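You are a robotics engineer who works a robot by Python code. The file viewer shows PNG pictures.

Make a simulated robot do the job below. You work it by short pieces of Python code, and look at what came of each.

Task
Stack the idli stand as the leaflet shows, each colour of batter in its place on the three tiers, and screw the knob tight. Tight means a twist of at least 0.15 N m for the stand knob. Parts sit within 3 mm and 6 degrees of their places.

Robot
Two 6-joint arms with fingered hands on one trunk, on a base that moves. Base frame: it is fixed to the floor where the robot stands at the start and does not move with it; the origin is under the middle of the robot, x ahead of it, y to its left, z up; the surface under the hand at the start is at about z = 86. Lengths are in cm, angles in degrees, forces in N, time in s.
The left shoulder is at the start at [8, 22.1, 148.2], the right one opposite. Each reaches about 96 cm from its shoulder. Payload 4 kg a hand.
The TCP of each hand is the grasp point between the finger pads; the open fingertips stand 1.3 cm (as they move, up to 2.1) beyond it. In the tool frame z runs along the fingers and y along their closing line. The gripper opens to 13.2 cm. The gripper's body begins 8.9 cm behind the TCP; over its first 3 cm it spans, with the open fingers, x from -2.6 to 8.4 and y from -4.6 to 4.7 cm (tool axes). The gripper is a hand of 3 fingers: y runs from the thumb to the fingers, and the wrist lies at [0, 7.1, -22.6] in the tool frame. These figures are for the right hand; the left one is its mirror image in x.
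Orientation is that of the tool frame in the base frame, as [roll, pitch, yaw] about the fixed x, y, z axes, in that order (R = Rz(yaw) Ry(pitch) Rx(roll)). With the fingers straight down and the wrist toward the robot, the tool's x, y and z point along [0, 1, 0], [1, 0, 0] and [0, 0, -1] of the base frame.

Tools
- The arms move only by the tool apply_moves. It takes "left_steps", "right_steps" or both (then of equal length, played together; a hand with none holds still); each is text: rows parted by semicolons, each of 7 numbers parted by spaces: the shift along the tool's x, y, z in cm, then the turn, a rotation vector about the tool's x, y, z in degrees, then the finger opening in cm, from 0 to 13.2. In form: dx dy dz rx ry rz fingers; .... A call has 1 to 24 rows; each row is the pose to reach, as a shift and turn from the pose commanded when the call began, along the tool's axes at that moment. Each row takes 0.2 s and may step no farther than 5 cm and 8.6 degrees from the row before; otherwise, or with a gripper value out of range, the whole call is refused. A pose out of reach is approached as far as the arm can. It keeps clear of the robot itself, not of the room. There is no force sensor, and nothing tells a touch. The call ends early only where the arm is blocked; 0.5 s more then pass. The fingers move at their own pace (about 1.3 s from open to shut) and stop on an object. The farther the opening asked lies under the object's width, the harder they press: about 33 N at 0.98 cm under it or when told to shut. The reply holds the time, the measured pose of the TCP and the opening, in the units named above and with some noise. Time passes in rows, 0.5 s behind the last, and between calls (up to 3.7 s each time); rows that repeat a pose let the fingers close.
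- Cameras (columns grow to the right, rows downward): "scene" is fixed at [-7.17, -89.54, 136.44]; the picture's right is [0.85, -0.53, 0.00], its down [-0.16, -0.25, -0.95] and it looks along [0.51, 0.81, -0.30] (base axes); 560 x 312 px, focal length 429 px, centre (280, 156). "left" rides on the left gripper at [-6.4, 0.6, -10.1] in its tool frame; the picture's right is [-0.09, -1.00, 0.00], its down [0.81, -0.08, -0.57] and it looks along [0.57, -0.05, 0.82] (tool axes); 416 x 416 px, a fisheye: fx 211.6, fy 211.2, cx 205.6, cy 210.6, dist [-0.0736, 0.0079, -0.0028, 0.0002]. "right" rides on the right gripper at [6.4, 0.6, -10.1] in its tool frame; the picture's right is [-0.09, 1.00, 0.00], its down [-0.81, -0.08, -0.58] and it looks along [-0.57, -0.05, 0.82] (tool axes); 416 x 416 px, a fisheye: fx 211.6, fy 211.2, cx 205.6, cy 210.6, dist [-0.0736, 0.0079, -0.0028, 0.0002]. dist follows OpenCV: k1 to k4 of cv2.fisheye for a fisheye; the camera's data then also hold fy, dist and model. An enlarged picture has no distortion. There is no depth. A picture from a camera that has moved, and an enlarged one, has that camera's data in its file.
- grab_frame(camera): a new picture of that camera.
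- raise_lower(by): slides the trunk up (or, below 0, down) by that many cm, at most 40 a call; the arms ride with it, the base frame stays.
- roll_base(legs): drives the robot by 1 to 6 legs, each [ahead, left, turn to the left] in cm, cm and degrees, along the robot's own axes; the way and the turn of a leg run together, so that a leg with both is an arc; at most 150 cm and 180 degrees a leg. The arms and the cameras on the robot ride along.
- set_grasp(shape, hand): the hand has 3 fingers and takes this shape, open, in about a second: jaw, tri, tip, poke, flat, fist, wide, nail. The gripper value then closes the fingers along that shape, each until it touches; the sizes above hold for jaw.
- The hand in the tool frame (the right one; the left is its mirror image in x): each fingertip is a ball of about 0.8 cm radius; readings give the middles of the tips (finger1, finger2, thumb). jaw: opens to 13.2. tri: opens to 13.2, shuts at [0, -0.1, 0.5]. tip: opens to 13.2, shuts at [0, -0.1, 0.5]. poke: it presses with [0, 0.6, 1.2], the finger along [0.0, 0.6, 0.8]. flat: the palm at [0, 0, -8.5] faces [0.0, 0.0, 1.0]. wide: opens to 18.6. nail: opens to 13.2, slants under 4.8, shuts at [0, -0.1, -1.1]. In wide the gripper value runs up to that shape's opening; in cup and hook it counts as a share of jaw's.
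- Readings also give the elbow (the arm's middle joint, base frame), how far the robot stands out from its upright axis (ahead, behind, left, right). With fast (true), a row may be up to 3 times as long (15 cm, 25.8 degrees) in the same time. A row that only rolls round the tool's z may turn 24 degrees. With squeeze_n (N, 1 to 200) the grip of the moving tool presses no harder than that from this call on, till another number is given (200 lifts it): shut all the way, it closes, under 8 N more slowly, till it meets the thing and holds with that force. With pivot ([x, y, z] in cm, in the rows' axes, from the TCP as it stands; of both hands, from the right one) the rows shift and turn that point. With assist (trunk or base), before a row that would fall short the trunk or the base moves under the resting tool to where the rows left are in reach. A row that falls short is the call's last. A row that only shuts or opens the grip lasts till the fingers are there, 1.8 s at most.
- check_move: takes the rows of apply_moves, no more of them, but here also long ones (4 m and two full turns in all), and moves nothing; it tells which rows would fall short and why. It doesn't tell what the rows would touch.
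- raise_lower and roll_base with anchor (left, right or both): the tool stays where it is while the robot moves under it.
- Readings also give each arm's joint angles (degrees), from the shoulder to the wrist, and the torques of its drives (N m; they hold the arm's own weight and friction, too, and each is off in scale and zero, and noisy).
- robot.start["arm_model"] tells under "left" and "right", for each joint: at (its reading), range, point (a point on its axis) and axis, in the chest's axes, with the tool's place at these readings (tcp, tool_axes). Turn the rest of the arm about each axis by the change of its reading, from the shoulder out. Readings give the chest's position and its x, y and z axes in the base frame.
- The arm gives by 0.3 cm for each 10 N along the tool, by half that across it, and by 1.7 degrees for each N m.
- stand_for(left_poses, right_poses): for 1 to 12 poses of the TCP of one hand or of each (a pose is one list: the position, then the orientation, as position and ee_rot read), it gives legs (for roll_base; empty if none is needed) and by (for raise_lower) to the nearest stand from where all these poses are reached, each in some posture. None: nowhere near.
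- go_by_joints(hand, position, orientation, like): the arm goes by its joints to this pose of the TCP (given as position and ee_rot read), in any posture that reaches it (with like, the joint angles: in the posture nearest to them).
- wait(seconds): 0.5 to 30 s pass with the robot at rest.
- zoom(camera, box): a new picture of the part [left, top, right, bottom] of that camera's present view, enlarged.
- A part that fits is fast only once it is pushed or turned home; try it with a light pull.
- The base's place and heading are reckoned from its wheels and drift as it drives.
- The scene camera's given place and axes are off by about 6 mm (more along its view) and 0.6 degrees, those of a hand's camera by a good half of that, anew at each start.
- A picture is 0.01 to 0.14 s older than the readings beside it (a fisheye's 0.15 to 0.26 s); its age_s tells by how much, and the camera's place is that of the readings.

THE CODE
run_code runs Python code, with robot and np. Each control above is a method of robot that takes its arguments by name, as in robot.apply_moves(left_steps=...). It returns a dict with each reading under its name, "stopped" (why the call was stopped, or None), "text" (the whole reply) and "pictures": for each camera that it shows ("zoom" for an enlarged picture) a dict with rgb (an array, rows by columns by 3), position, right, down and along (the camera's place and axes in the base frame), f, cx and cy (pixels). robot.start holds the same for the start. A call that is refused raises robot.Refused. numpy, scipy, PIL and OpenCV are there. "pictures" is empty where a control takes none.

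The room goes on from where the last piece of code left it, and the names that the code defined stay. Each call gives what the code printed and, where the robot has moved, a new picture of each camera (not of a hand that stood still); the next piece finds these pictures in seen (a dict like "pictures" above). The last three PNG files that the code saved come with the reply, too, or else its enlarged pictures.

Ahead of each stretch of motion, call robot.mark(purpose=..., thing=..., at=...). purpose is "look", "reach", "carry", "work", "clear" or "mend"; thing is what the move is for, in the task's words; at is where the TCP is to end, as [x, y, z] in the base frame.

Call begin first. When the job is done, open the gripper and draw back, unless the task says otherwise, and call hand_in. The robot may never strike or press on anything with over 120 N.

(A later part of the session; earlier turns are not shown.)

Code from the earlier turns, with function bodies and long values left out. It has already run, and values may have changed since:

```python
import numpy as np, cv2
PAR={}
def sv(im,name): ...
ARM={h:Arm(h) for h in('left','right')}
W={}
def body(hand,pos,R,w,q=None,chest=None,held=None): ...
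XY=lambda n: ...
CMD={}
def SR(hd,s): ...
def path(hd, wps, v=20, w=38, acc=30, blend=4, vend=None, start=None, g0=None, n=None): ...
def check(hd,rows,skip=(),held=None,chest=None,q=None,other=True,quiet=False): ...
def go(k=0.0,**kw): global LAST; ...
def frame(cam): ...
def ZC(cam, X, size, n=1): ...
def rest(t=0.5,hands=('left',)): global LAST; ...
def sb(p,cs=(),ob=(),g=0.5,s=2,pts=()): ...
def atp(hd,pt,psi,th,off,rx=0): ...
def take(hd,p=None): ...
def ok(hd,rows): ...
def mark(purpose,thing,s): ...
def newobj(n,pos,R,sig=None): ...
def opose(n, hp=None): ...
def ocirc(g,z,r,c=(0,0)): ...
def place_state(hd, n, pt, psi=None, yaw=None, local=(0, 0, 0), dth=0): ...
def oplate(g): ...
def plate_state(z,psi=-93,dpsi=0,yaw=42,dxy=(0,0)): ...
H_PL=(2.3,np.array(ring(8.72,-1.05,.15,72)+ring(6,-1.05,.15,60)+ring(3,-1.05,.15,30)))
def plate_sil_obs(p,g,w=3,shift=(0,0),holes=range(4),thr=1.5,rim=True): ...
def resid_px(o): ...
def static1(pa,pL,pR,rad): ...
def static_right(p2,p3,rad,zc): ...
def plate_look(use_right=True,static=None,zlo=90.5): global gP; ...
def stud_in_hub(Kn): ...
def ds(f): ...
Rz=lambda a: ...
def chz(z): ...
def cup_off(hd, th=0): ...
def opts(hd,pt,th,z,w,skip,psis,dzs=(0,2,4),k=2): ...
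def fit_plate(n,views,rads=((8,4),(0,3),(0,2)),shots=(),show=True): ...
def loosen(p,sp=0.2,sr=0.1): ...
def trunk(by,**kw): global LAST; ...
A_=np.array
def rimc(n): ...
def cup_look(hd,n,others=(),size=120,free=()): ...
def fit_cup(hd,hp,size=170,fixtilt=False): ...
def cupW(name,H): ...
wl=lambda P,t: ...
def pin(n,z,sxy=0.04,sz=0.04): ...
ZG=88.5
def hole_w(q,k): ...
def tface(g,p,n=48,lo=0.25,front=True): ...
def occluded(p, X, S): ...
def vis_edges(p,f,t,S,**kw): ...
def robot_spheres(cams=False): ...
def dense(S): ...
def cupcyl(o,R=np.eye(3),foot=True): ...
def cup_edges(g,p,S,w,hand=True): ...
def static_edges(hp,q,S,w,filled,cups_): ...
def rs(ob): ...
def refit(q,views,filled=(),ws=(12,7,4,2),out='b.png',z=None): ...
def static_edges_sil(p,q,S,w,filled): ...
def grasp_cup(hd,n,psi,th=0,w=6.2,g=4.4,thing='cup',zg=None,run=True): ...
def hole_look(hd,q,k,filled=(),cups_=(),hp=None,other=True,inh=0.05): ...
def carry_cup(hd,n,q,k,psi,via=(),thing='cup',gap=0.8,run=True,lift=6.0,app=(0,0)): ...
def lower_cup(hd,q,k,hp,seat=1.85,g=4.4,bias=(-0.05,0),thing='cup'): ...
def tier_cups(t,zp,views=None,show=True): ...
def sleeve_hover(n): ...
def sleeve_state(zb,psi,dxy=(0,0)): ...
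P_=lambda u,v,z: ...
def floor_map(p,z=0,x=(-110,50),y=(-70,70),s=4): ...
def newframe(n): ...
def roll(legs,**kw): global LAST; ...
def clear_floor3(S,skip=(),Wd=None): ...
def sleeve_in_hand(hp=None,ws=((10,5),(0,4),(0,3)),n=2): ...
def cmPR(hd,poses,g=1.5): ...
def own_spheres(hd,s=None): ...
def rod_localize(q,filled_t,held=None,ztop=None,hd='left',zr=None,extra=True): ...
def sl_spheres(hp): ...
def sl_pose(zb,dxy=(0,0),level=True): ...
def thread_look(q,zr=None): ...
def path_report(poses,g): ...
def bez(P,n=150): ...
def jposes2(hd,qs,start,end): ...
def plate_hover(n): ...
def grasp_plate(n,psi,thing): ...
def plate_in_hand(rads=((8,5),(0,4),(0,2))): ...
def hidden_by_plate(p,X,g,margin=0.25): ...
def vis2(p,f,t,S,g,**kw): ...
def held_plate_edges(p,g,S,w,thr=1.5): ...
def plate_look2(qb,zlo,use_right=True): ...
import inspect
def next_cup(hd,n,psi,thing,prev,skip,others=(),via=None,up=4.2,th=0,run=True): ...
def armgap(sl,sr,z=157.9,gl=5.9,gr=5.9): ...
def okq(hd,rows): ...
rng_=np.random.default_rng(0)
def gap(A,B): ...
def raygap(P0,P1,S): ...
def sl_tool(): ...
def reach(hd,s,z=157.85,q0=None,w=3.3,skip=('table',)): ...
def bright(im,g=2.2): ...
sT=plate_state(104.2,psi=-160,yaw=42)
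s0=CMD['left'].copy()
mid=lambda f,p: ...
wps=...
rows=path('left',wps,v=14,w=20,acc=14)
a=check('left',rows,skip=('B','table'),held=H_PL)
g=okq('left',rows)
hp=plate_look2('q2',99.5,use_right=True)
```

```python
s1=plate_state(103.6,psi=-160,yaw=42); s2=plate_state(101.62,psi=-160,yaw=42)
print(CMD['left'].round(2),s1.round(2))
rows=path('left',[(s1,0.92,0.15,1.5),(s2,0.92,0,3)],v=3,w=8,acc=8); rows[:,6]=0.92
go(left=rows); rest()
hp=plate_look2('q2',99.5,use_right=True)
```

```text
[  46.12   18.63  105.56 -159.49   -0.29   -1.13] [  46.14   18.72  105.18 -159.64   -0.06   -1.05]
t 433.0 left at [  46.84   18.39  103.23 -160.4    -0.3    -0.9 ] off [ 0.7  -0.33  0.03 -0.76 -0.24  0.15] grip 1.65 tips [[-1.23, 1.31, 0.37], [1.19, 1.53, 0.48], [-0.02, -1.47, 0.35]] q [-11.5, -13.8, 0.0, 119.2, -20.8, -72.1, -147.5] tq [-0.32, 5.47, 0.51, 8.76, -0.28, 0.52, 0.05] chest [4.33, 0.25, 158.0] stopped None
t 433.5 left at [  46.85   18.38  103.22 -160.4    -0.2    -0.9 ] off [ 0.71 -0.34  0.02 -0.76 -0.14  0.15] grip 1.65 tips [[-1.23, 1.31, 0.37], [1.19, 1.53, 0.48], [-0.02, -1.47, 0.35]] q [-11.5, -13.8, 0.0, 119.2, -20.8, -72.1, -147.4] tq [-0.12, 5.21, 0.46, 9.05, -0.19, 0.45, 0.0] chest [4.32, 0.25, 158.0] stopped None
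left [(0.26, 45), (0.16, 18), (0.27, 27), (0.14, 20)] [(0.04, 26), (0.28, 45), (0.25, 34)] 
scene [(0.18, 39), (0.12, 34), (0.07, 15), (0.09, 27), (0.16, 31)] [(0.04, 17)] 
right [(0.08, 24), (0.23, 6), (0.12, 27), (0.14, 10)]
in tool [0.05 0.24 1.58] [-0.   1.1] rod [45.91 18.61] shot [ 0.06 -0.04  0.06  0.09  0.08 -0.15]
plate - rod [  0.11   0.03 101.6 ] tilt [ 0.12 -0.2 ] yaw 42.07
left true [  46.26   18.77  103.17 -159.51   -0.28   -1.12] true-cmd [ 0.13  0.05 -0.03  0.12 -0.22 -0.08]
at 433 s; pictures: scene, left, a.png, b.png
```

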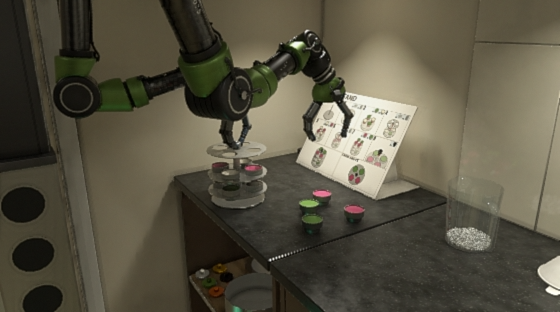

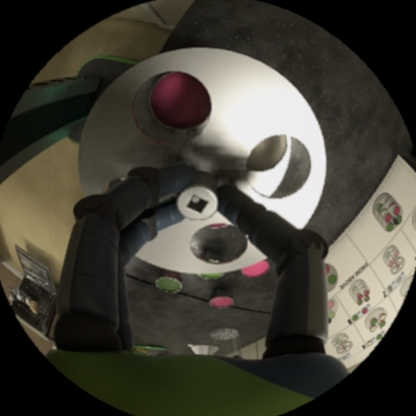

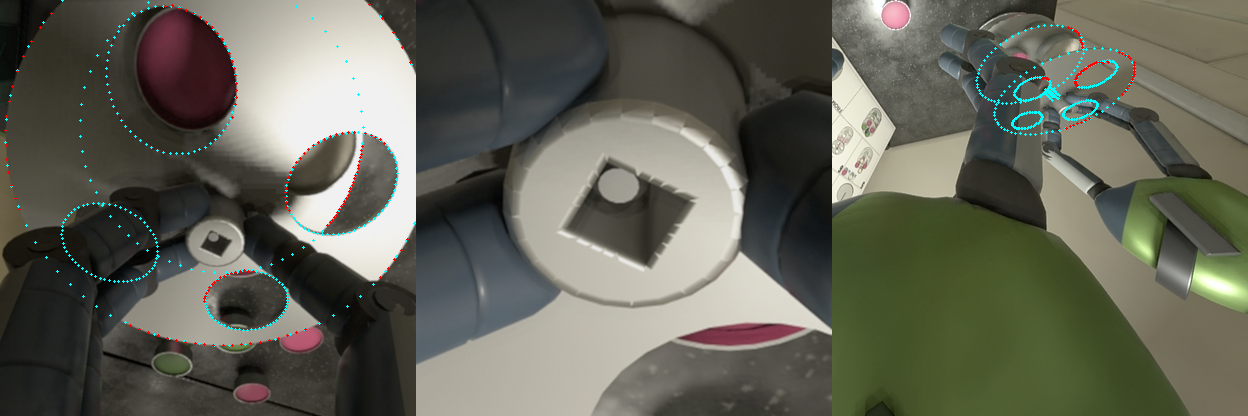

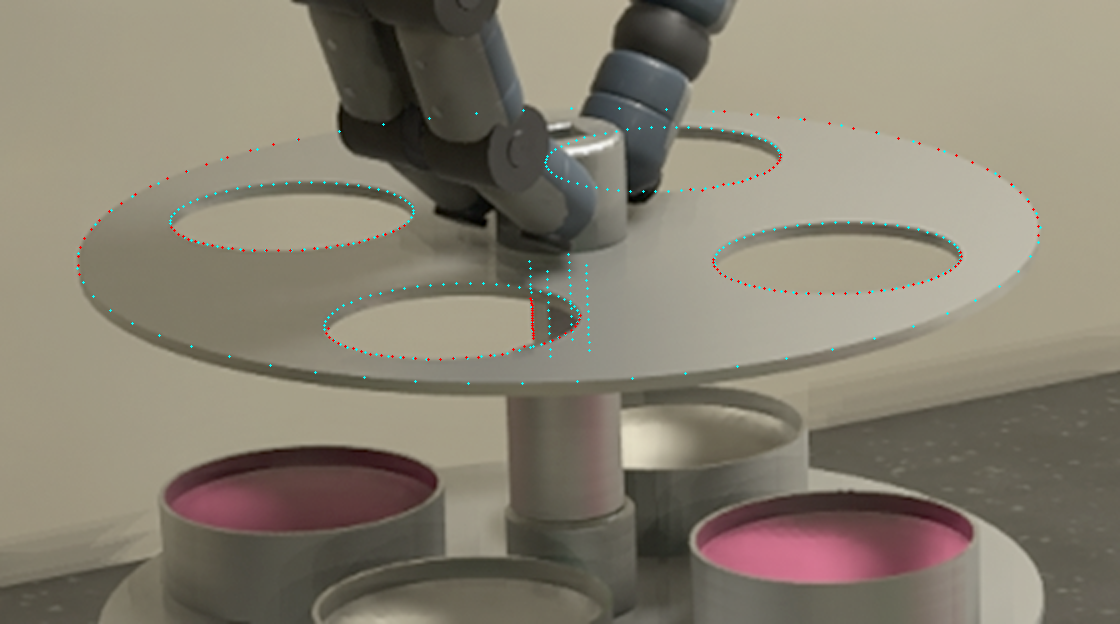

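```python
s1=plate_state(101.45,psi=-160,yaw=42); s1[3:]=CMD['left'][3:]; s1[:2]=CMD['left'][:2]+[-0.11,-0.03]
rows=np.array([np.r_[(CMD['left']+s1)/2,0.92],np.r_[s1,0.92]])
go(left=rows); rest()
hp=plate_look2('q2',99.5,use_right=True)
```

```text
t 434.1 left at [  46.67   18.35  103.15 -160.4    -0.2    -0.9 ] off [ 0.52 -0.39  0.12 -0.89  0.08  0.22] grip 1.65 tips [[-1.23, 1.31, 0.37], [1.19, 1.53, 0.48], [-0.02, -1.47, 0.35]] q [-11.7, -14.2, 0.0, 119.3, -21.0, -71.9, -147.2] tq [-0.51, 4.81, 0.59, 9.34, -0.29, 0.53, 0.06] chest [4.32, 0.25, 158.0] stopped None
t 434.6 left at [  46.65   18.34  103.14 -160.4    -0.2    -0.9 ] off [ 0.5  -0.4   0.11 -0.89  0.08  0.22] grip 1.65 tips [[-1.23, 1.31, 0.37], [1.19, 1.53, 0.48], [-0.02, -1.47, 0.35]] q [-11.7, -14.2, 0.0, 119.3, -21.0, -71.9, -147.2] tq [-0.09, 5.16, 0.65, 9.11, -0.21, 0.43, 0.03] chest [4.33, 0.25, 158.0] stopped None
left [(0.28, 44), (0.13, 18), (0.29, 27), (0.15, 21)] [(0.05, 26), (0.42, 44), (0.16, 33)] 
scene [(0.16, 39), (0.11, 34), (0.11, 15), (0.12, 28), (0.12, 31)] [(0.05, 13)] 
right [(0.09, 25), (0.18, 7), (0.14, 31), (0.08, 7)]
in tool [0.04 0.24 1.59] [-0.   1.1] rod [45.91 18.61] shot [ 0.04 -0.02 -0.08  0.11 -0.   -0.06]
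plate - rod [ -0.09  -0.01 101.48] tilt [ 0.11 -0.22] yaw 42.09
left true [  46.05   18.73  103.06 -159.49   -0.26   -1.12] true-cmd [-0.1  -0.    0.03  0.03  0.02  0.  ]
at 435 s; pictures: scene, a.png, b.png
```

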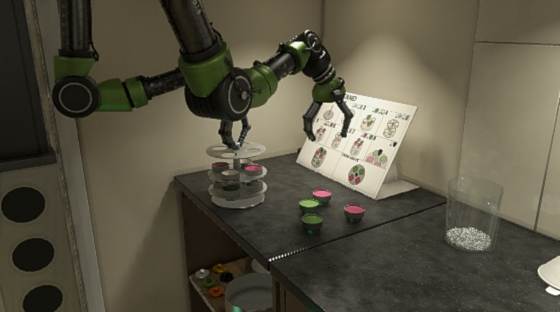

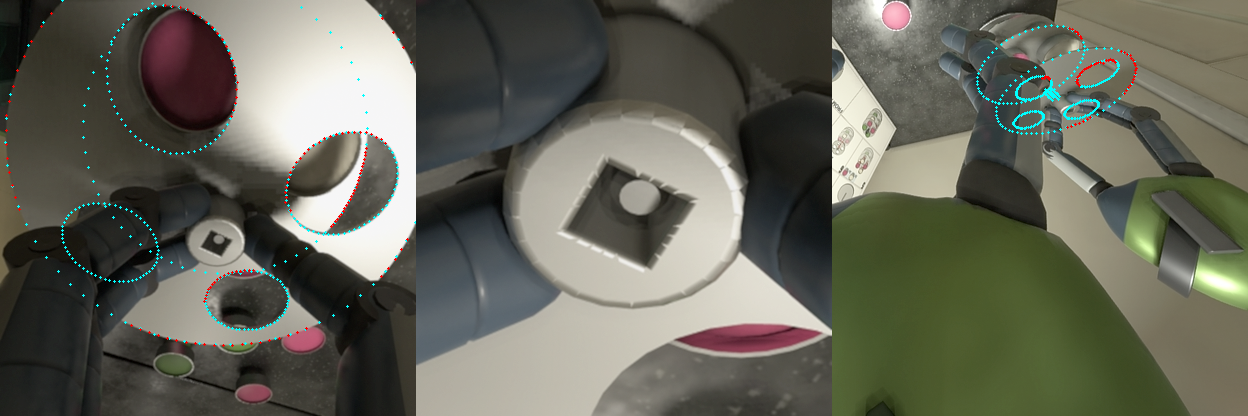

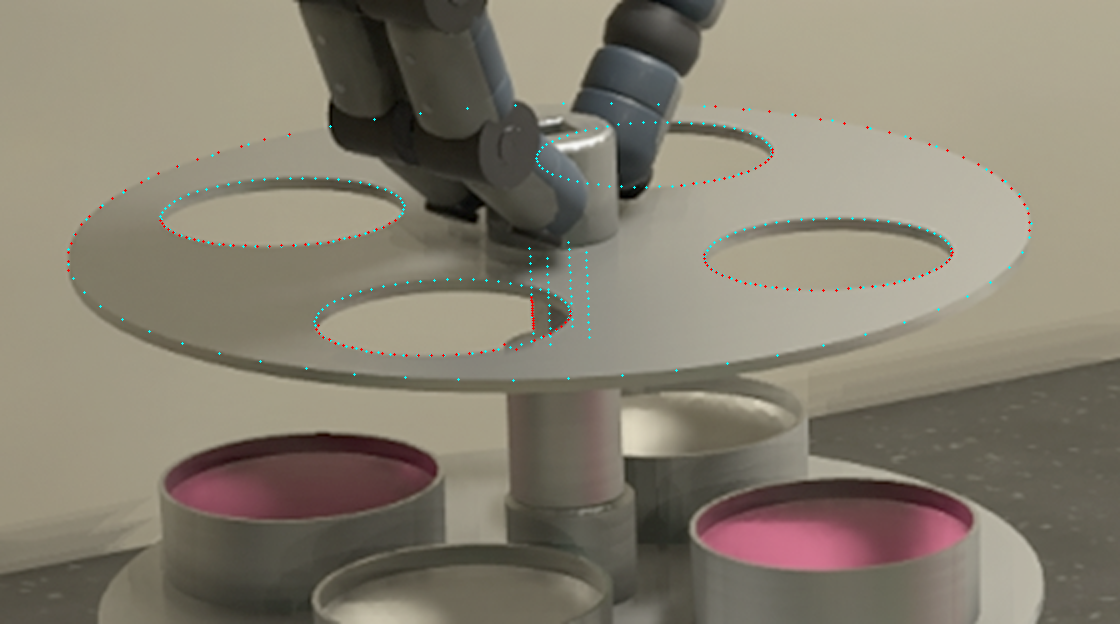

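```python
s2=CMD['left'].copy(); s2[2]-=1.0; s2[0]+=0.01
rows=path('left',[(s2,0.92,0,1.5)],v=1.5,w=8,acc=6); rows[:,6]=0.92
go(left=rows); rest()
hp=plate_look2('q2',99.5,use_right=False)
```

```text
t 435.8 left at [  46.64   18.37  102.09 -160.4    -0.3    -0.9 ] off [ 0.58 -0.36  0.03 -0.91 -0.04  0.22] grip 1.65 tips [[-1.23, 1.31, 0.37], [1.19, 1.53, 0.48], [-0.02, -1.47, 0.35]] q [-11.6, -14.3, 0.0, 117.8, -21.1, -70.3, -146.6] tq [-0.09, 3.92, 0.5, 8.37, -0.18, 0.27, 0.01] chest [4.35, 0.25, 158.0] stopped None
t 436.3 left at [  46.63   18.37  102.08 -160.4    -0.2    -0.9 ] off [ 0.57 -0.36  0.02 -0.91  0.06  0.22] grip 1.65 tips [[-1.23, 1.31, 0.37], [1.19, 1.53, 0.48], [-0.02, -1.47, 0.35]] q [-11.6, -14.4, 0.0, 117.8, -21.1, -70.3, -146.6] tq [-0.19, 4.34, 0.68, 8.9, -0.16, 0.16, -0.03] chest [4.35, 0.25, 158.0] stopped None
left [(0.26, 42), (0.2, 19), (0.32, 28), (0.15, 22)] [(0.05, 24), (0.38, 44), (0.26, 31)] 
scene [(0.22, 39), (0.14, 34), (0.1, 15), (0.07, 27), (0.11, 32)] [] 
right []
in tool [0.05 0.23 1.58] [-0.2  1.4] rod [45.91 18.61] shot [ 0.11 -0.08 -0.01  0.06 -0.   -0.13]
plate - rod [ -0.02   0.02 100.5 ] tilt [-0.22 -0.17] yaw 41.94
left true [  46.12   18.76  102.08 -159.53   -0.3    -1.13] true-cmd [ 0.05  0.03  0.02 -0.04 -0.04 -0.01]
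at 436 s; pictures: scene, left, a.png, b.png
```

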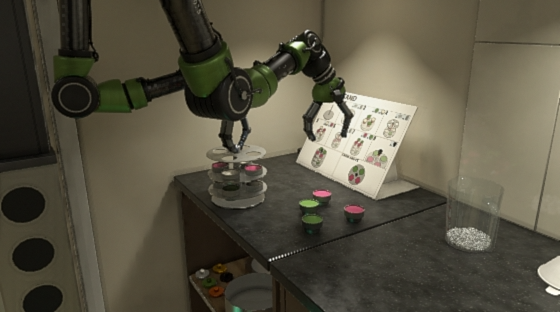

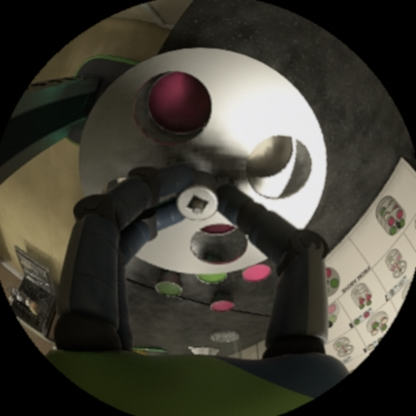

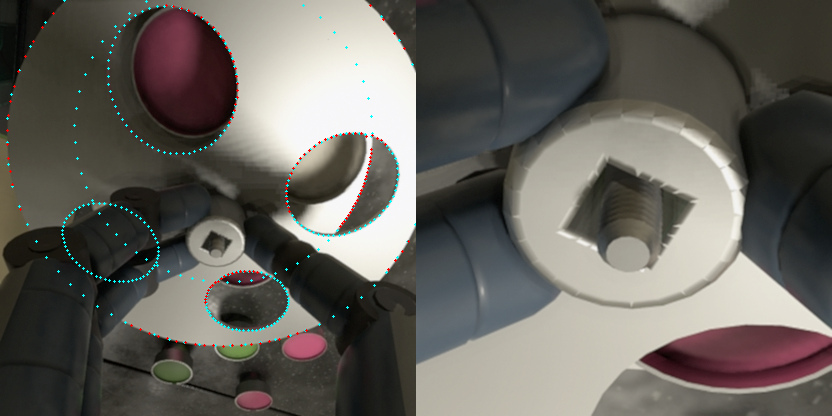

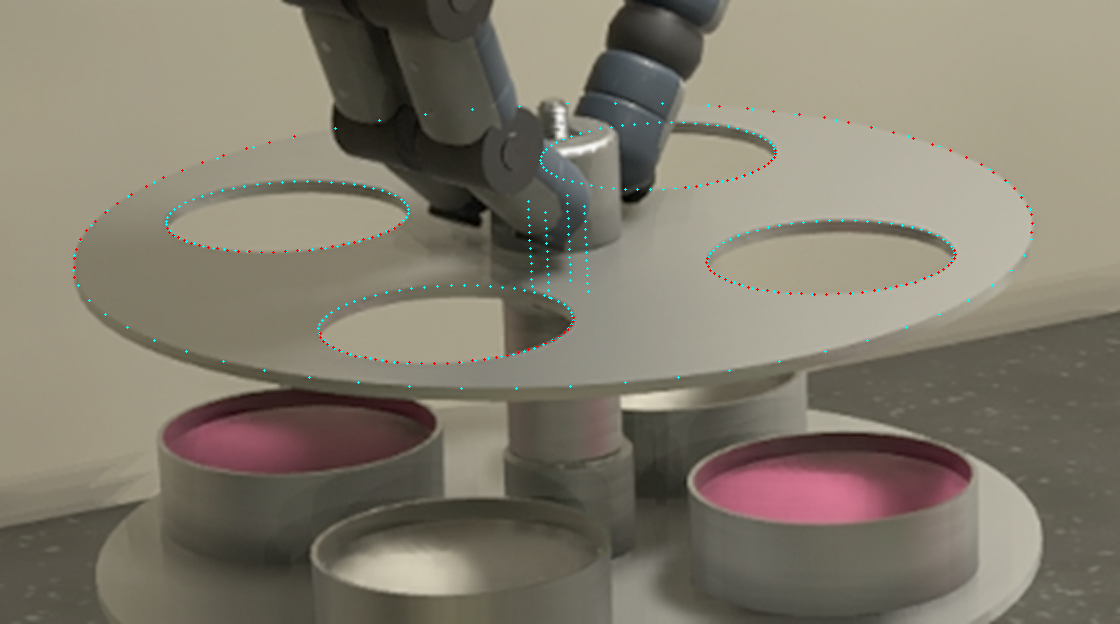

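```python
W['P3']=[(45.93,18.62,8.72,99.3,99.56),(45.93,18.62,1.2,99.3,101.5)]
newobj('q3',[45.92,18.62,99.54],Rz(42)); pin('q3',99.54)
for k,ps_ in (('FL',range(180,235,10)),('BR',range(180,225,10)),('FR',range(132,152,6)),('BL',range(120,140,6))):
  H,Hn=hole_w('q3',k)
  for th in (0,):
        print(k,'th',th)
        opts('right',H+[0,0,1.0],th,157.9,5.9,('table','P3'),ps_,k=2)
```

```text
FL th 0
   180 (np.float64(32.0), [-62.0, 20.0, 83.0, -35.0, -83.0, -119.0], [('sl3', 2.2), ('rod', 2.53)])
   190 (np.float64(37.1), [-62.0, 18.0, 85.0, -31.0, -78.0, -129.0], [('sl3', 2.85), ('rod', 3.22)])
   200 (np.float64(33.2), [-61.0, 17.0, 87.0, -26.0, -73.0, -139.0], [('sl3', 3.48), ('2FL', 3.49)])
   210 (np.float64(22.5), [-59.0, 16.0, 88.0, -20.0, -70.0, -149.0], [('2FL', 3.49), ('2BL', 3.79)])
   220 (np.float64(11.1), [-58.0, 15.0, 90.0, -12.0, -67.0, -161.0], [('2FL', 3.49), ('2FR', 3.72)])
   230 (np.float64(-0.9), [-57.0, 15.0, 90.0, -5.0, -65.0, -173.0], [('sl3', 3.24), ('2FL', 3.5)])
BR th 0
   180 (np.float64(36.8), [-50.0, 16.0, 89.0, -30.0, -78.0, -130.0], [('sl3', 1.18), ('rod', 1.4)])
   190 (np.float64(31.6), [-49.0, 15.0, 90.0, -25.0, -74.0, -140.0], [('sl3', 1.75), ('rod', 2.07)])
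   200 (np.float64(20.9), [-48.0, 14.0, 92.0, -19.0, -70.0, -151.0], [('sl3', 2.37), ('rod', 2.75)])
   210 (np.float64(9.5), [-47.0, 13.0, 93.0, -11.0, -67.0, -163.0], [('sl3', 2.99), ('rod', 3.41)])
   220 (np.float64(-2.5), [-45.0, 12.0, 93.0, -4.0, -66.0, -174.0], [('2BR', 3.49), ('sl3', 3.61)])
FR th 0
   132 (np.float64(3.7), [-59.0, 18.0, 85.0, -41.0, -111.0, -86.0], [('2FR', 3.49), ('2FL', 3.66)])
   138 (np.float64(7.0), [-59.0, 17.0, 87.0, -41.0, -108.0, -91.0], [('2FR', 3.49), ('2FL', 3.8)])
   144 (np.float64(10.5), [-59.0, 16.0, 88.0, -41.0, -105.0, -95.0], [('2FR', 3.5), ('2BR', 3.74)])
   150 (np.float64(13.9), [-59.0, 15.0, 90.0, -41.0, -101.0, -100.0], [('2FR', 3.5), ('2BR', 3.61)])
BL th 0
   120 (np.float64(8.8), [-56.0, 40.0, 50.0, -37.0, -106.0, -70.0], [('2BL', 3.5), ('2BR', 3.77)])
   126 (np.float64(11.3), [-56.0, 38.0, 53.0, -38.0, -104.0, -75.0], [('2BL', 3.5), ('2FL', 3.84)])
   132 (np.float64(14.0), [-56.0, 37.0, 56.0, -39.0, -101.0, -81.0], [('2BL', 3.5), ('2FL', 3.7)])
   138 (np.float64(16.9), [-56.0, 35.0, 58.0, -40.0, -98.0, -86.0], [('sl3', 3.36), ('2BL', 3.5)])
at 436 s; pictures: none, as the robot has not moved
```

```python
RS=[]
for p,psi,q0_ in (([42.35,22.57],200,[-61,17,87,-26,-73,-139]),([41.96,15.08],141,[-59,17,87,-41,-108,-91]),([49.84,22.18],127,[-56,38,53,-38,-104,-75])):
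    for z in (101,105.5):
        s=np.r_[p,z,psi,0,0]; q=ARM['right'].ik(s[:3],SR('right',s),A_(q0_).astype(float),chz(157.9),clip=False)[0]
        RS.append(body('right',s[:3],SR('right',s),5.9,q,chz(157.9)))
RS=np.concatenate(RS)
res=[]; q0=A_([-3,-45,136,-39,-80,-93.])
for it in range(2500):
    sl=A_([rng_.uniform(22,36),rng_.uniform(22,38),rng_.uniform(102,112),rng_.uniform(-135,-85),rng_.uniform(-5,20),0])
    R=SR('left',sl); q,e=ARM['left'].ik(sl[:3],R,q0,chz(157.9),clip=False)
    if e>0.1 or ARM['left'].margin(q).min()<4: continue
    eo=36.6*np.sin(np.radians(-q[1]))*np.sin(np.radians(q[0]))
    if eo>4.5: continue
    S=body('left',sl[:3],R,5.9,q,chz(157.9)); g1=gap(S,RS)
    if g1<3.0: continue
    cam=sl[:3]+R@A_([-6.4,0.6,-10.1]); v=A_([45.9,18.6,99.6])-cam; v/=np.linalg.norm(v); vt=R.T@v
    a1=np.degrees(np.arctan2(vt[0],vt[2])); a2=np.degrees(np.arcsin(vt[1]))
    if a1>62 or abs(a2)>12: continue
    res.append((np.linalg.norm(sl[:3]-[46,18.7,106])+0.1*abs(sl[3]+160),sl,q,g1,a1,a2))
res.sort(key=lambda r:r[0]); print(len(res))
for r in res[:10]: print(round(r[0],2),r[1].round(0),r[2].round(0),np.round(r[3:],1))
```

```text
69
23.25 [  29.   27.  104. -116.   14.    0.] [   8.  -47.  137.  -30.  -60. -110.] [ 3.2 51.2 -0.3]
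23.36 [  28.   24.  103. -117.   13.    0.] [-14. -48. 137. -38. -71. -91.] [ 3.2 53.1 -8.1]
23.54 [  27.   23.  103. -118.   19.    0.] [-17. -53. 136. -41. -64. -82.] [ 5.2 49.4 -9.9]
23.95 [  28.   23.  103. -105.   18.    0.] [-26. -48. 135. -43. -82. -68.] [ 4.  50.3 -1.7]
24.47 [  26.   26.  104. -126.    8.    0.] [  -2.  -50.  139.  -32.  -63. -113.] [  3.9  56.3 -11.5]
24.82 [  27.   25.  106. -116.   14.    0.] [  -4.  -52.  143.  -35.  -66. -100.] [ 3.8 48.5 -4.9]
25.12 [  28.   24.  106. -101.   18.    0.] [-27. -49. 140. -43. -88. -66.] [ 3.6 46.   2.3]
25.34 [  28.   26.  105. -102.   20.    0.] [-12. -52. 140. -42. -73. -76.] [ 4.3 45.9  4.6]
25.35 [  27.   24.  102. -109.   15.    0.] [-20. -50. 136. -42. -76. -77.] [ 4.9 54.1 -2.9]
25.37 [  28.   26.  103. -103.   16.    0.] [ -8. -48. 136. -41. -73. -81.] [ 3.9 52.   5.7]
at 436 s; pictures: none, as the robot has not moved
```

```python
s0=CMD['left'].copy(); sD=s0.copy(); sD[2]-=0.92
rd=path('left',[(sD,0.92,0,1.8)],v=1.8,w=8,acc=6); rd[:,6]=0.92
sM=sD+[0,0,2.0,0,0,0]; sU=sD.copy(); sU[2]=107.0; sU[4:]=[1,0]
sP=A_([27.5,25,104,-114,14,0.])
rl=path('left',[(sM,3.3,1,10),(sU,4.0,2.0,16),(np.r_[35,22.5,106.5,-134,8,0],5,5,20),(sP,5.9,0,18)],v=20,w=38,acc=25,start=sD,g0=3.3)
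a=check('left',rl,skip=('table','sl3','P3')); b=check('left',rl[3:],skip=('table',))
g=okq('left',np.r_[rd,rl]); print(g)
sH=atp('right',[*XY('p3'),ZG+5.6],153,0,cup_off('right',0))
rr=path('right',[(sH,6.2,0,14)],v=14,w=30,acc=25); c=check('right',rr,skip=('table',)); g2=okq('right',rr); print(g2)
if g and g2 and min(v[0] for v in b[3].values())>0.8:
    go(left=rd)
    mark('clear','third plate',sP)
    go(left=np.array([np.r_[sD,3.3]]))
    mark('reach','pink batter cup',sH)
    rr2=np.r_[np.repeat([np.r_[CMD['right'],7.5]],max(0,len(rl)-len(rr)-2),0),rr]
    go(left=rl,right=rr2); rest(hands=('right',))
    hp=cup_look('right','p3',others=('g2','p4'))
    ps=ZC('scene',np.r_[XY('R'),99.0],75); pl=ZC('left',np.r_[XY('R'),99.5],170)
    refit('q3',[pl,ps],ws=(7,4,2))
```

```text
left 12 rows; ik err 0.01; joint margin 8.4 (8.0, 'j4') dq/row 9 q [-11. -50. 138. -39. -70. -90.] [('rod', (1.21, 0.0)), ('2BL', (3.91, 0.0)), ('P2', (4.0, 0.0)), ('2FR', (4.04, 0.0)), ('2FL', (4.16, 0.0))]
left 9 rows; ik err 0.00; joint margin 8.4 (5.0, 'j4') dq/row 9 q [-11. -50. 138. -39. -70. -90.] [('rod', (2.98, 0.0)), ('P3', (4.15, 0.0)), ('sl3', (6.3, 0.0)), ('2FL', (8.77, 2.5)), ('P2', (9.04, 0.0))]
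True
right 8 rows; ik err 0.01; joint margin 36.0 (0.0, 'j7') dq/row 6 q [ -30.   27.   55.  -37.  -63. -111.] [('p3', (4.02, 7.0)), ('g2', (4.57, 7.0)), ('arm', (8.43, 7.0)), ('p4', (9.51, 7.0)), ('P3', (9.64, 7.0))]
True
t 437.5 left at [  46.75   18.31  101.24 -160.4    -0.3    -0.9 ] off [ 0.63 -0.45  0.08 -0.87 -0.    0.23] grip 1.64 tips [[-1.23, 1.31, 0.37], [1.19, 1.53, 0.48], [-0.02, -1.47, 0.35]] q [-11.7, -14.5, 0.0, 116.4, -21.4, -68.9, -145.9] tq [-0.73, 5.43, 0.59, 8.66, -0.11, 0.37, 0.12] chest [4.34, 0.25, 158.0] stopped None
t 438.9 left at [  46.62   18.27  101.17 -160.4    -0.2    -0.9 ] off [ 0.5  -0.49  0.01 -0.87  0.1   0.23] grip 3.12 tips [[-1.26, 2.46, 0.57], [1.21, 2.47, 0.52], [0.01, -2.52, 0.4]] q [-11.6, -14.5, 0.0, 116.3, -21.4, -68.8, -146.0] tq [0.02, 4.97, 0.39, 8.7, -0.16, 0.38, 0.02] chest [4.3, 0.25, 158.0] stopped None
t 441.8 left at [  28.22   24.96  103.82 -115.3    14.1     0.6 ] off [ 0.72 -0.04 -0.18 -1.3   0.1   0.6 ] grip 5.72 tips [[-1.19, 3.62, 0.53], [1.17, 3.74, 0.58], [0.0, -3.77, 0.58]] q [-10.2, -49.8, 0.0, 137.7, -38.9, -68.6, -90.5] tq [-0.53, -5.99, 0.43, 8.0, -0.43, 0.14, 0.1] chest [4.11, 0.23, 157.81] stopped None
t 441.8 right at [ 64.84   0.79  94.79 152.     0.3    0.2 ] off [ 0.22 -0.96  0.2  -1.    0.3   0.2 ] grip 6.27 tips [[1.19, 3.9, 0.49], [-1.22, 3.84, 0.52], [0.1, -3.95, 0.37]] q [-30.1, 26.6, 0.0, 55.2, -37.6, -62.5, -110.8] tq [0.59, 20.62, -0.23, 10.58, -0.56, 0.11, -0.07] chest [4.11, 0.23, 157.81] stopped None
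t 442.3 right at [ 64.84   0.76  94.79 152.     0.2    0.2 ] off [ 0.22 -0.99  0.2  -1.    0.2   0.2 ] grip 6.27 tips [[1.19, 3.9, 0.49], [-1.22, 3.84, 0.52], [0.1, -3.95, 0.37]] q [-30.1, 26.6, 0.0, 55.2, -37.6, -62.5, -110.9] tq [0.94, 21.03, -1.07, 9.72, -0.69, 0.12, -0.08] chest [4.12, 0.2, 157.81] stopped None
p3 px 0.71 n 47 others [(0.39, 46), (0.1, 48)] shot [ 0.1   0.1   0.    0.16 -0.11  0.25]
right true [ 64.29   1.62  94.81 152.62   0.01   0.32] true-cmd [-0.33 -0.13  0.22 -0.38  0.01  0.32]
q3 [(0.13, 57), (0.22, 32), (0.13, 32), (0.07, 31), (0.09, 21), (0.07, 46), (0.08, 20), (0.15, 23), (0.13, 33), (0.16, 34)] pos [45.9  18.61 99.53] tilt [ 0.04 -0.05] yaw 41.87
at 442 s; pictures: scene, right, left, a.png, b.png
```

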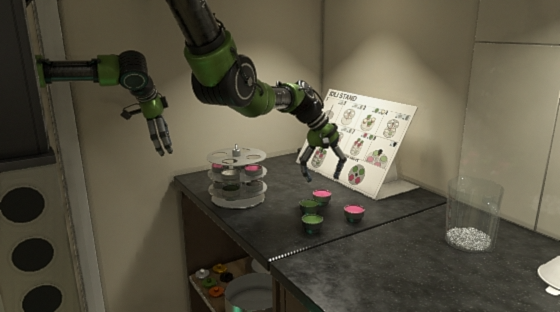

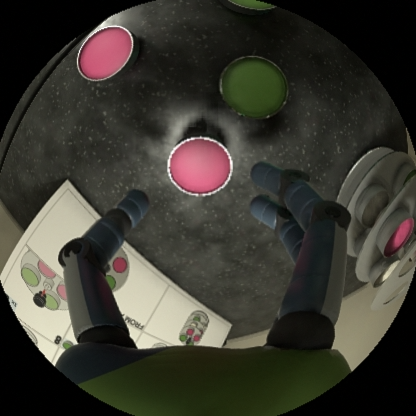

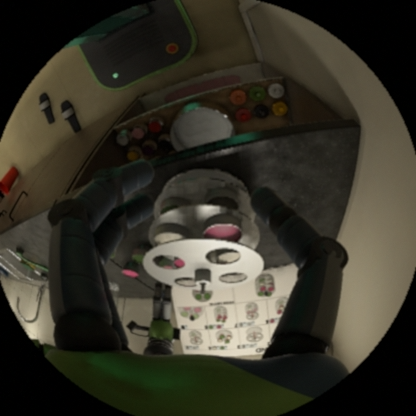

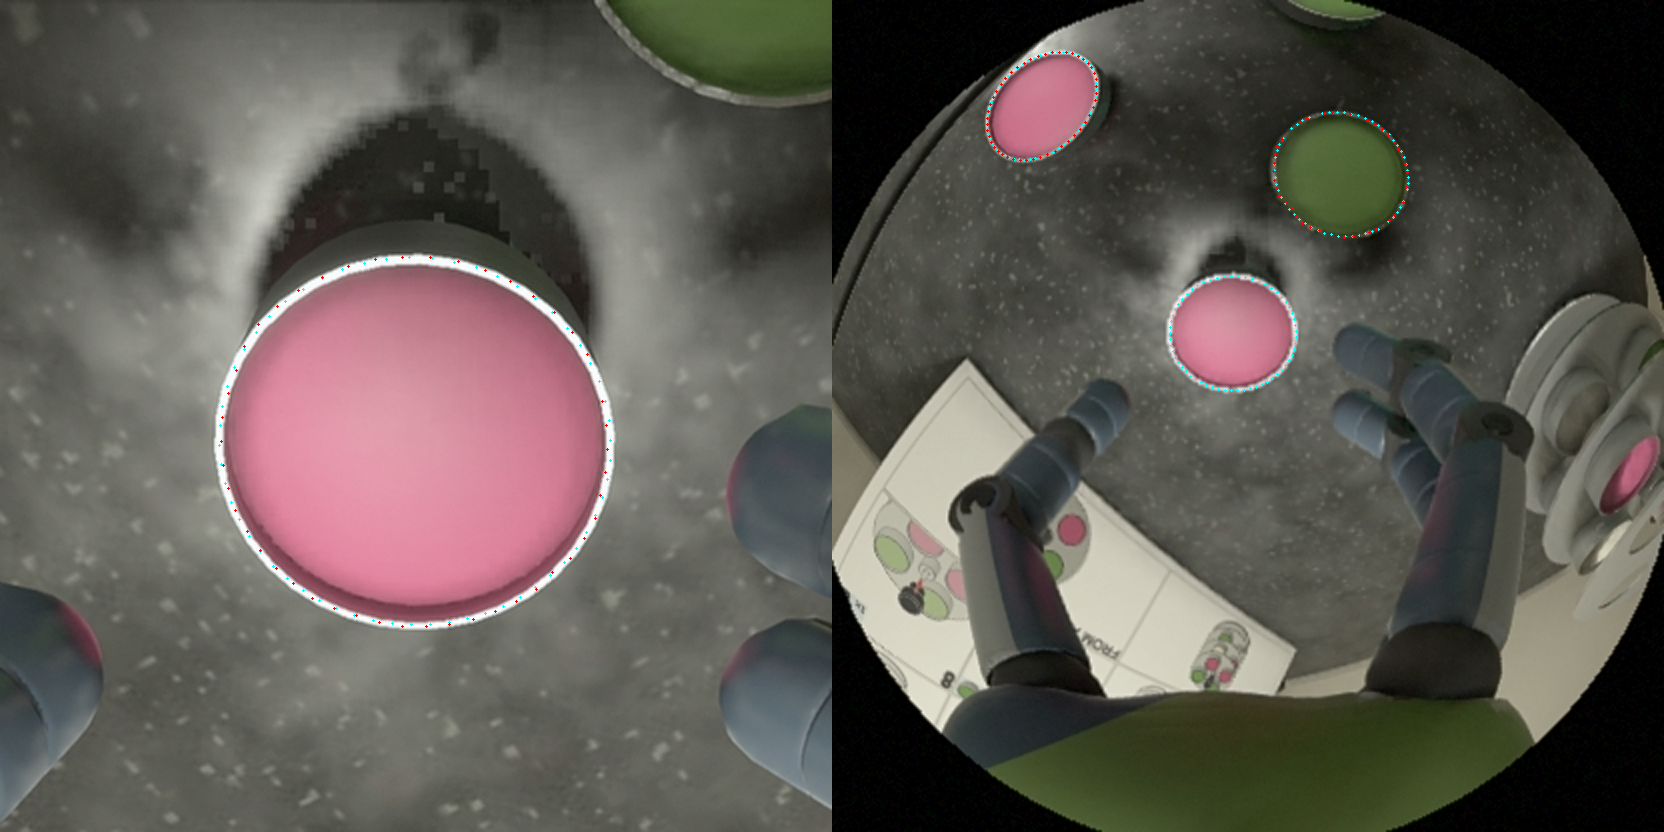

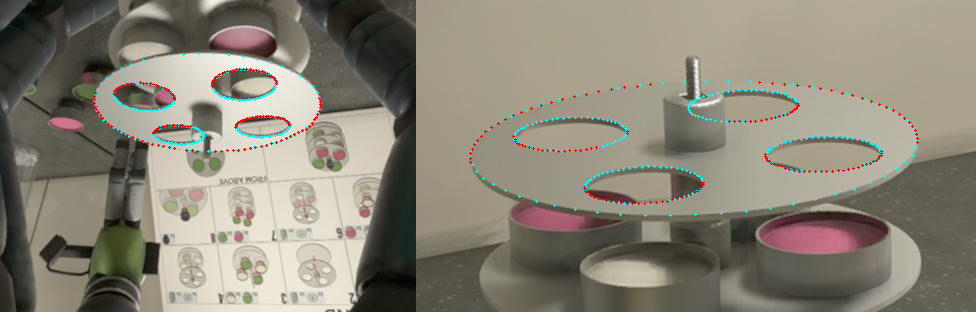

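```python
hp=grasp_cup('right','p3',153,0,thing='pink batter cup')
rows=carry_cup('right','p3','q3','FL',200,via=[(0.4,[57.0,9.0,106.0]),(0.85,[45.0,20.5,108.8])],app=(0.0,0.2),thing='pink batter cup',run=False,lift=5.0)
print(np.round(rows[:,:4],1))
```

```text
right 6 rows; ik err 0.01; joint margin 32.0 (5.0, 'j4') dq/row 6 q [ -30.   33.   34.  -43.  -52. -100.] [('p3', (0.51, 3.5)), ('g2', (1.8, 5.0)), ('p4', (8.33, 5.0)), ('P3', (8.7, 5.0)), ('P2', (9.64, 3.5))]
t 445.0 right at [ 65.19   1.1   88.94 152.6    0.1   -0.3 ] off [ 0.57 -0.65 -0.05 -0.4   0.1  -0.3 ] grip 4.69 tips [[1.17, 3.15, 0.56], [-1.24, 3.14, 0.52], [0.0, -3.09, 0.35]] q [-29.9, 34.9, 0.0, 30.7, -43.9, -50.0, -99.2] tq [0.94, 23.38, -0.53, 9.11, -0.6, 0.03, -0.14] chest [4.16, 0.21, 157.81] stopped None
t 445.5 right at [ 65.19   1.1   88.95 152.6    0.1   -0.3 ] off [ 0.57 -0.65 -0.04 -0.4   0.1  -0.3 ] grip 4.67 tips [[1.17, 3.15, 0.56], [-1.24, 3.14, 0.52], [0.0, -3.09, 0.35]] q [-29.9, 34.9, 0.0, 30.7, -43.9, -50.0, -99.2] tq [0.9, 23.48, -0.37, 8.36, -0.56, 0.18, 0.03] chest [4.15, 0.22, 157.81] stopped None
right true [ 64.79   1.81  89.09 153.31   0.11  -0.15] true-cmd [ 0.17  0.06  0.1   0.31  0.11 -0.15]
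in hand: ridge [ 0.15  0.23 -0.25] edges [ 0.14  0.14 -0.29 -2.28 -1.48] [(0.35, 26), (0.67, 18), (0.51, 16)]
right 17 rows; ik err 0.01; joint margin 32.3 (13.0, 'j7') dq/row 9 q [ -59.   17.   85.  -23.  -72. -139.] [('held-P3', (0.53, 16.0)), ('held-rod', (1.41, 12.5)), ('g2', (2.04, 0.0)), ('P3', (2.2, 16.0)), ('held-sl3', (2.52, 16.0))]
[[ 64.8   1.8  89.6 153.3]
 [ 64.8   1.8  90.8 153.3]
 [ 64.8   1.8  92.6 153.3]
 [ 64.3   2.3  94.8 154.6]
 [ 62.8   3.6  97.1 158.1]
 [ 61.1   5.2  99.7 162.2]
 [ 59.3   6.9 102.2 166.4]
 [ 57.2   8.8 104.3 170.8]
 [ 55.   11.  105.9 175.3]
 [ 52.6  13.3 107.  179.7]
 [ 50.1  15.6 107.6 184.1]
 [ 47.6  18.  108.  188.6]
 [ 45.1  20.4 107.9 193.4]
 [ 43.4  22.  106.7 197.4]
 [ 42.6  22.7 105.  199.5]
 [ 42.4  22.8 103.8 200. ]
 [ 42.4  22.7 103.3 200. ]]
at 446 s; pictures: scene, right, a.png
```

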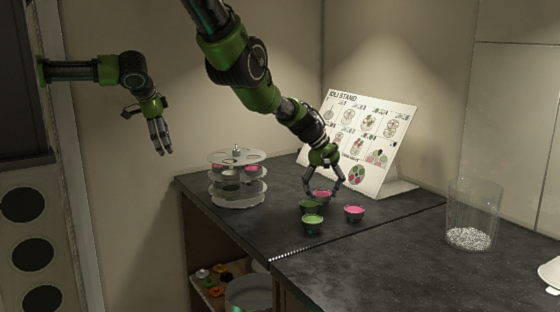

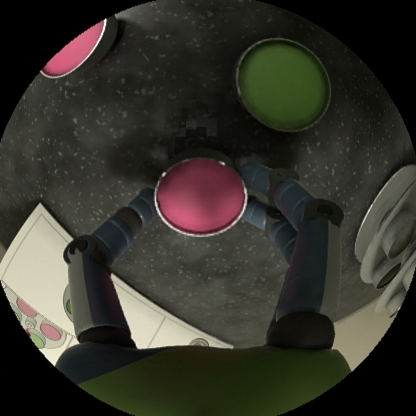

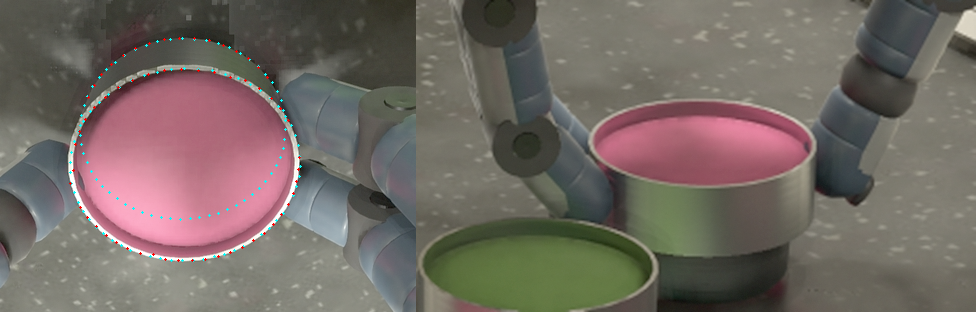

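```python
rows=carry_cup('right','p3','q3','FL',200,via=[(0.4,[57.0,9.0,106.3]),(0.85,[44.5,21.0,109.4])],app=(0.0,0.2),thing='pink batter cup',run=True,lift=5.0)
hp=hole_look('right','q3','FL',filled=(),cups_=(),other=True,inh=0.1)
```

```text
right 17 rows; ik err 0.01; joint margin 32.4 (14.0, 'j7') dq/row 9 q [ -59.   17.   85.  -23.  -72. -139.] [('held-P3', (0.53, 16.0)), ('held-rod', (1.89, 12.5)), ('g2', (2.04, 0.0)), ('P3', (2.2, 16.0)), ('held-sl3', (2.52, 16.0))]
t 450.0 right at [ 43.14  22.05 103.18 199.1    1.5   -2.4 ] off [ 0.71 -0.68 -0.11 -0.9   0.02  0.1 ] grip 4.68 tips [[1.17, 3.15, 0.56], [-1.24, 3.14, 0.52], [0.0, -3.09, 0.35]] q [-58.9, 16.9, 0.0, 84.4, -22.9, -71.1, -139.0] tq [1.22, 18.63, 0.33, 10.61, -0.29, 0.32, -0.06] chest [4.02, 0.28, 157.86] stopped None
t 450.5 right at [ 43.15  22.04 103.19 199.1    1.5   -2.4 ] off [ 0.72 -0.69 -0.1  -0.9   0.02  0.1 ] grip 4.68 tips [[1.17, 3.15, 0.56], [-1.24, 3.14, 0.52], [0.0, -3.09, 0.35]] q [-58.9, 16.9, 0.0, 84.4, -22.9, -71.1, -139.0] tq [1.06, 18.86, -1.03, 10.03, -0.36, 0.3, -0.06] chest [4.02, 0.28, 157.86] stopped None
cup [(1.02, 25), (0.29, 11), (1.27, 14)] scene [(0.64, 17), (0.81, 11), (1.02, 10), (0.88, 18), (0.76, 10), (1.01, 6), (0.4, 5)] static [(0.21, 84), (0.44, 47), (0.69, 10), (0.5, 48), (0.18, 46)] [(0.4, 3), (0.16, 9), (0.4, 10)] other [(0.52, 13), (0.84, 10), (0.8, 8), (1.45, 17), (0.26, 6), (0.25, 10), (0.21, 6)] [(0.12, 24), (0.29, 8), (0.3, 27), (0.22, 31), (0.07, 14)]
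in hand [ 0.22  0.1  -0.22  0.08 -0.8 ] was [ 0.14  0.14 -0.29 -2.28 -1.48] shot [ 0.05  0.1   0.05 -0.02 -0.03  0.4 ]
right true [ 42.48  22.46 103.25 199.41   1.57  -2.5 ] true-cmd [ 0.05 -0.28 -0.03 -0.59  0.09 -0.  ]
foot - hole [-0.02 -0.27  0.7 ] rim above plate 3.94 tilt [ 2.2 -1.2] nominal - hole [ 0.   -0.01]
at 450 s; pictures: scene, right, a.png, b.png
```

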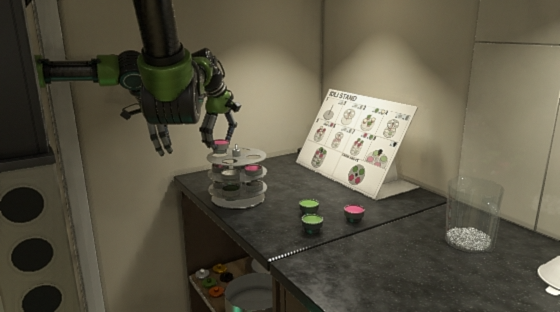

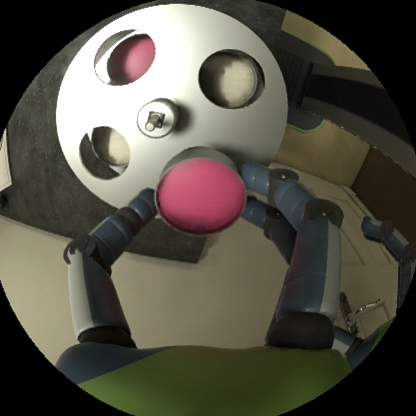

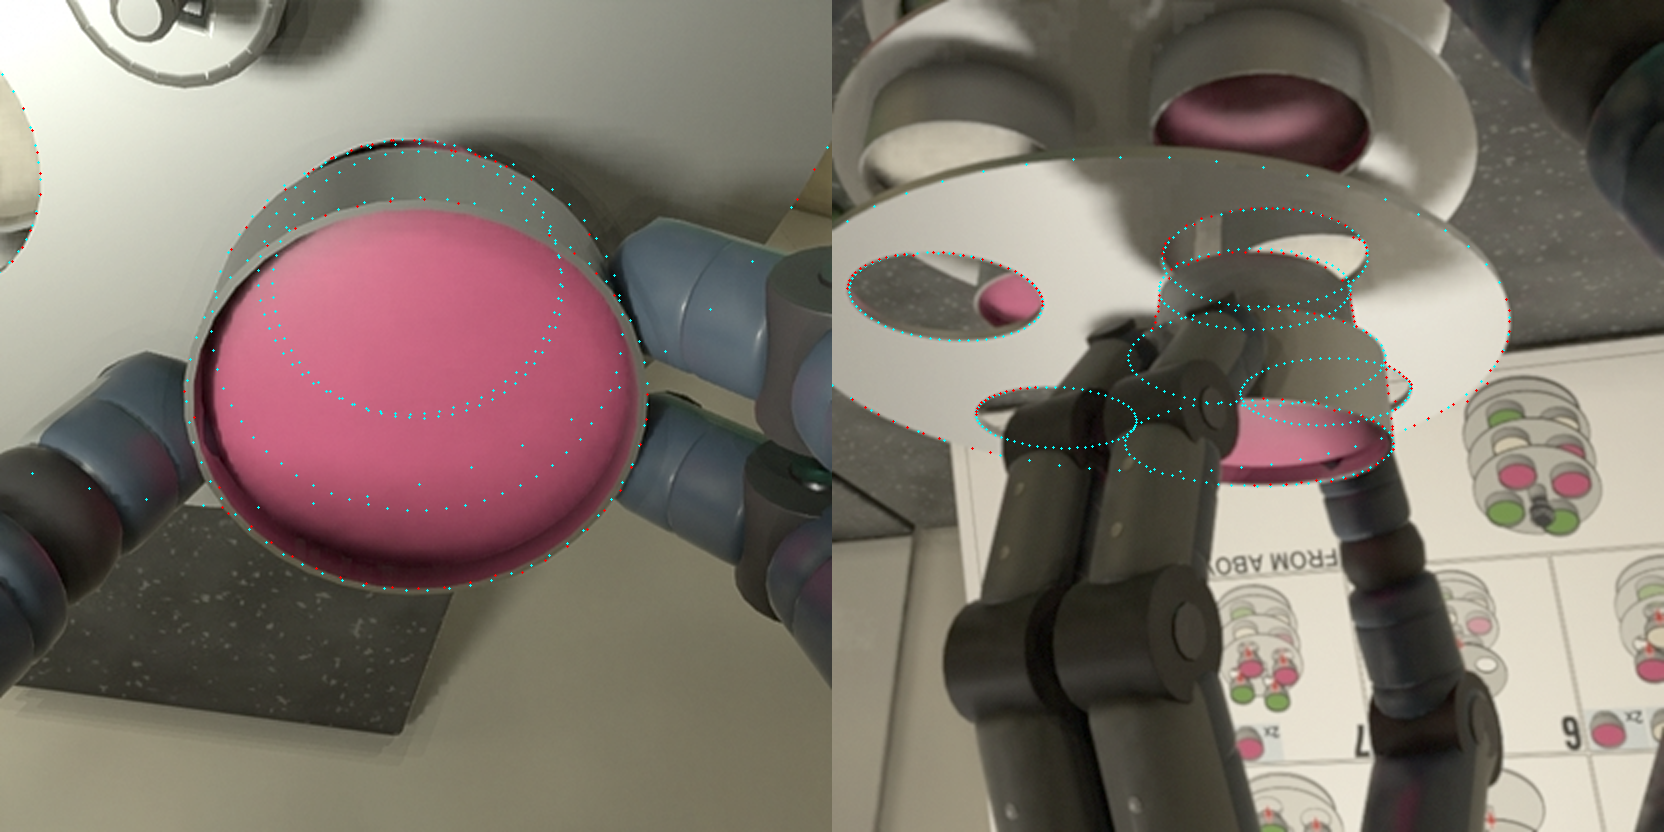

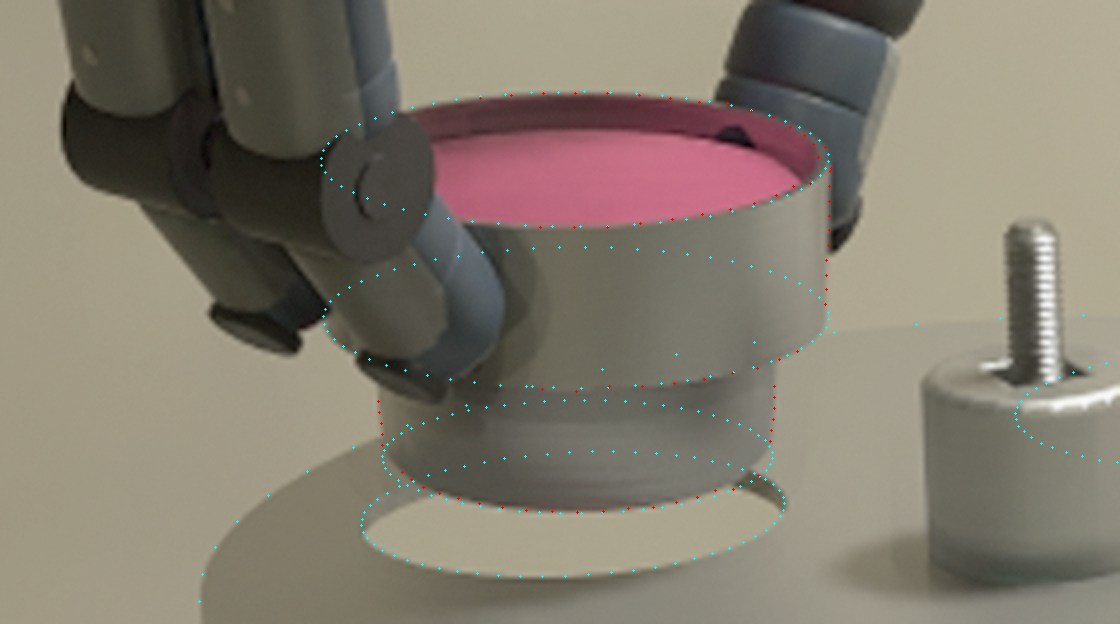

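```python
def lower_level(hd,q,k,seat=1.85,bias=(-0.05,0),thing='cup',g=4.4,frac=1.0):
    H,Hn=hole_w(q,k); Ht=H.copy(); Ht[:2]+=0.3*(Hn-H[:2])+A_(bias)
    psi=CMD[hd][3]
    sA=place_state(hd,'hc',Ht+[0,0,3.25+0.35],psi=psi); sB=place_state(hd,'hc',Ht+[0,0,seat],psi=psi)
    print('from',CMD[hd].round(2),'to',sA.round(2))
    rows=path(hd,[(sA,g,0.1,2),(sB,g,0,3.5)],v=3.5,w=8,acc=8); rows[:,6]=g
    check(hd,rows,skip=('table','P3')); ok(hd,rows)
    mark('carry',thing,sB); go(**{hd:rows}); rest(hands=(hd,))
    h2=frame(hd); g_=opose('hc',h2); z=ZC(hd,g_(PAR)[0],150); ps=ZC('scene',H+[0,0,1.5],45)
    cs=[ocirc(g_,0,'rout'),ocirc(g_,'hstep','rout')]
    sv(np.hstack([sb(z,cs,[],g=0.8,s=1)[30:342],sb(ps,oplate(opose(q)),[],g=0.7,s=1)]),'a.png')
    print('rim - hole by readings',(g_(PAR)[0]-H).round(2))
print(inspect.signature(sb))
lower_level('right','q3','FL',seat=1.85,bias=(-0.05,-0.04),thing='pink batter cup')
```

```text
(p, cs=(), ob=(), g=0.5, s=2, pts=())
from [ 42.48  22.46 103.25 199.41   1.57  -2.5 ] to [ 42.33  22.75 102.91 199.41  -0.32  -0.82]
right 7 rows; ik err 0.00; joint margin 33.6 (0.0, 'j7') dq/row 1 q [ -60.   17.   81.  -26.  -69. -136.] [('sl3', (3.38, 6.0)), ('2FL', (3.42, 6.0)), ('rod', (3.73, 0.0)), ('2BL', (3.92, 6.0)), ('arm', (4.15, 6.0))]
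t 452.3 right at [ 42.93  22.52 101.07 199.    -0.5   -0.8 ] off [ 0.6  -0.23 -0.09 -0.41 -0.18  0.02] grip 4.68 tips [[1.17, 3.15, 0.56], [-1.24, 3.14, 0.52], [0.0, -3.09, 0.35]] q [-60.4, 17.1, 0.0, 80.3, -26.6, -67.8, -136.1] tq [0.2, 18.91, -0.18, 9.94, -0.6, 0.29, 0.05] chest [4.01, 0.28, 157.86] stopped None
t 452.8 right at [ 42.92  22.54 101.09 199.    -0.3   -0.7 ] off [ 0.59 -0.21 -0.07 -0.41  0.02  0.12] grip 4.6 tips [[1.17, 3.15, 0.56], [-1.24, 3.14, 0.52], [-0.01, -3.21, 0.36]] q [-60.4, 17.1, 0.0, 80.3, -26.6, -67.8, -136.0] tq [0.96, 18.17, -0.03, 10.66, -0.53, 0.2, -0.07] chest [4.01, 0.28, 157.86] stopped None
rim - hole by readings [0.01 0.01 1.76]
at 453 s; pictures: scene, right, a.png
```

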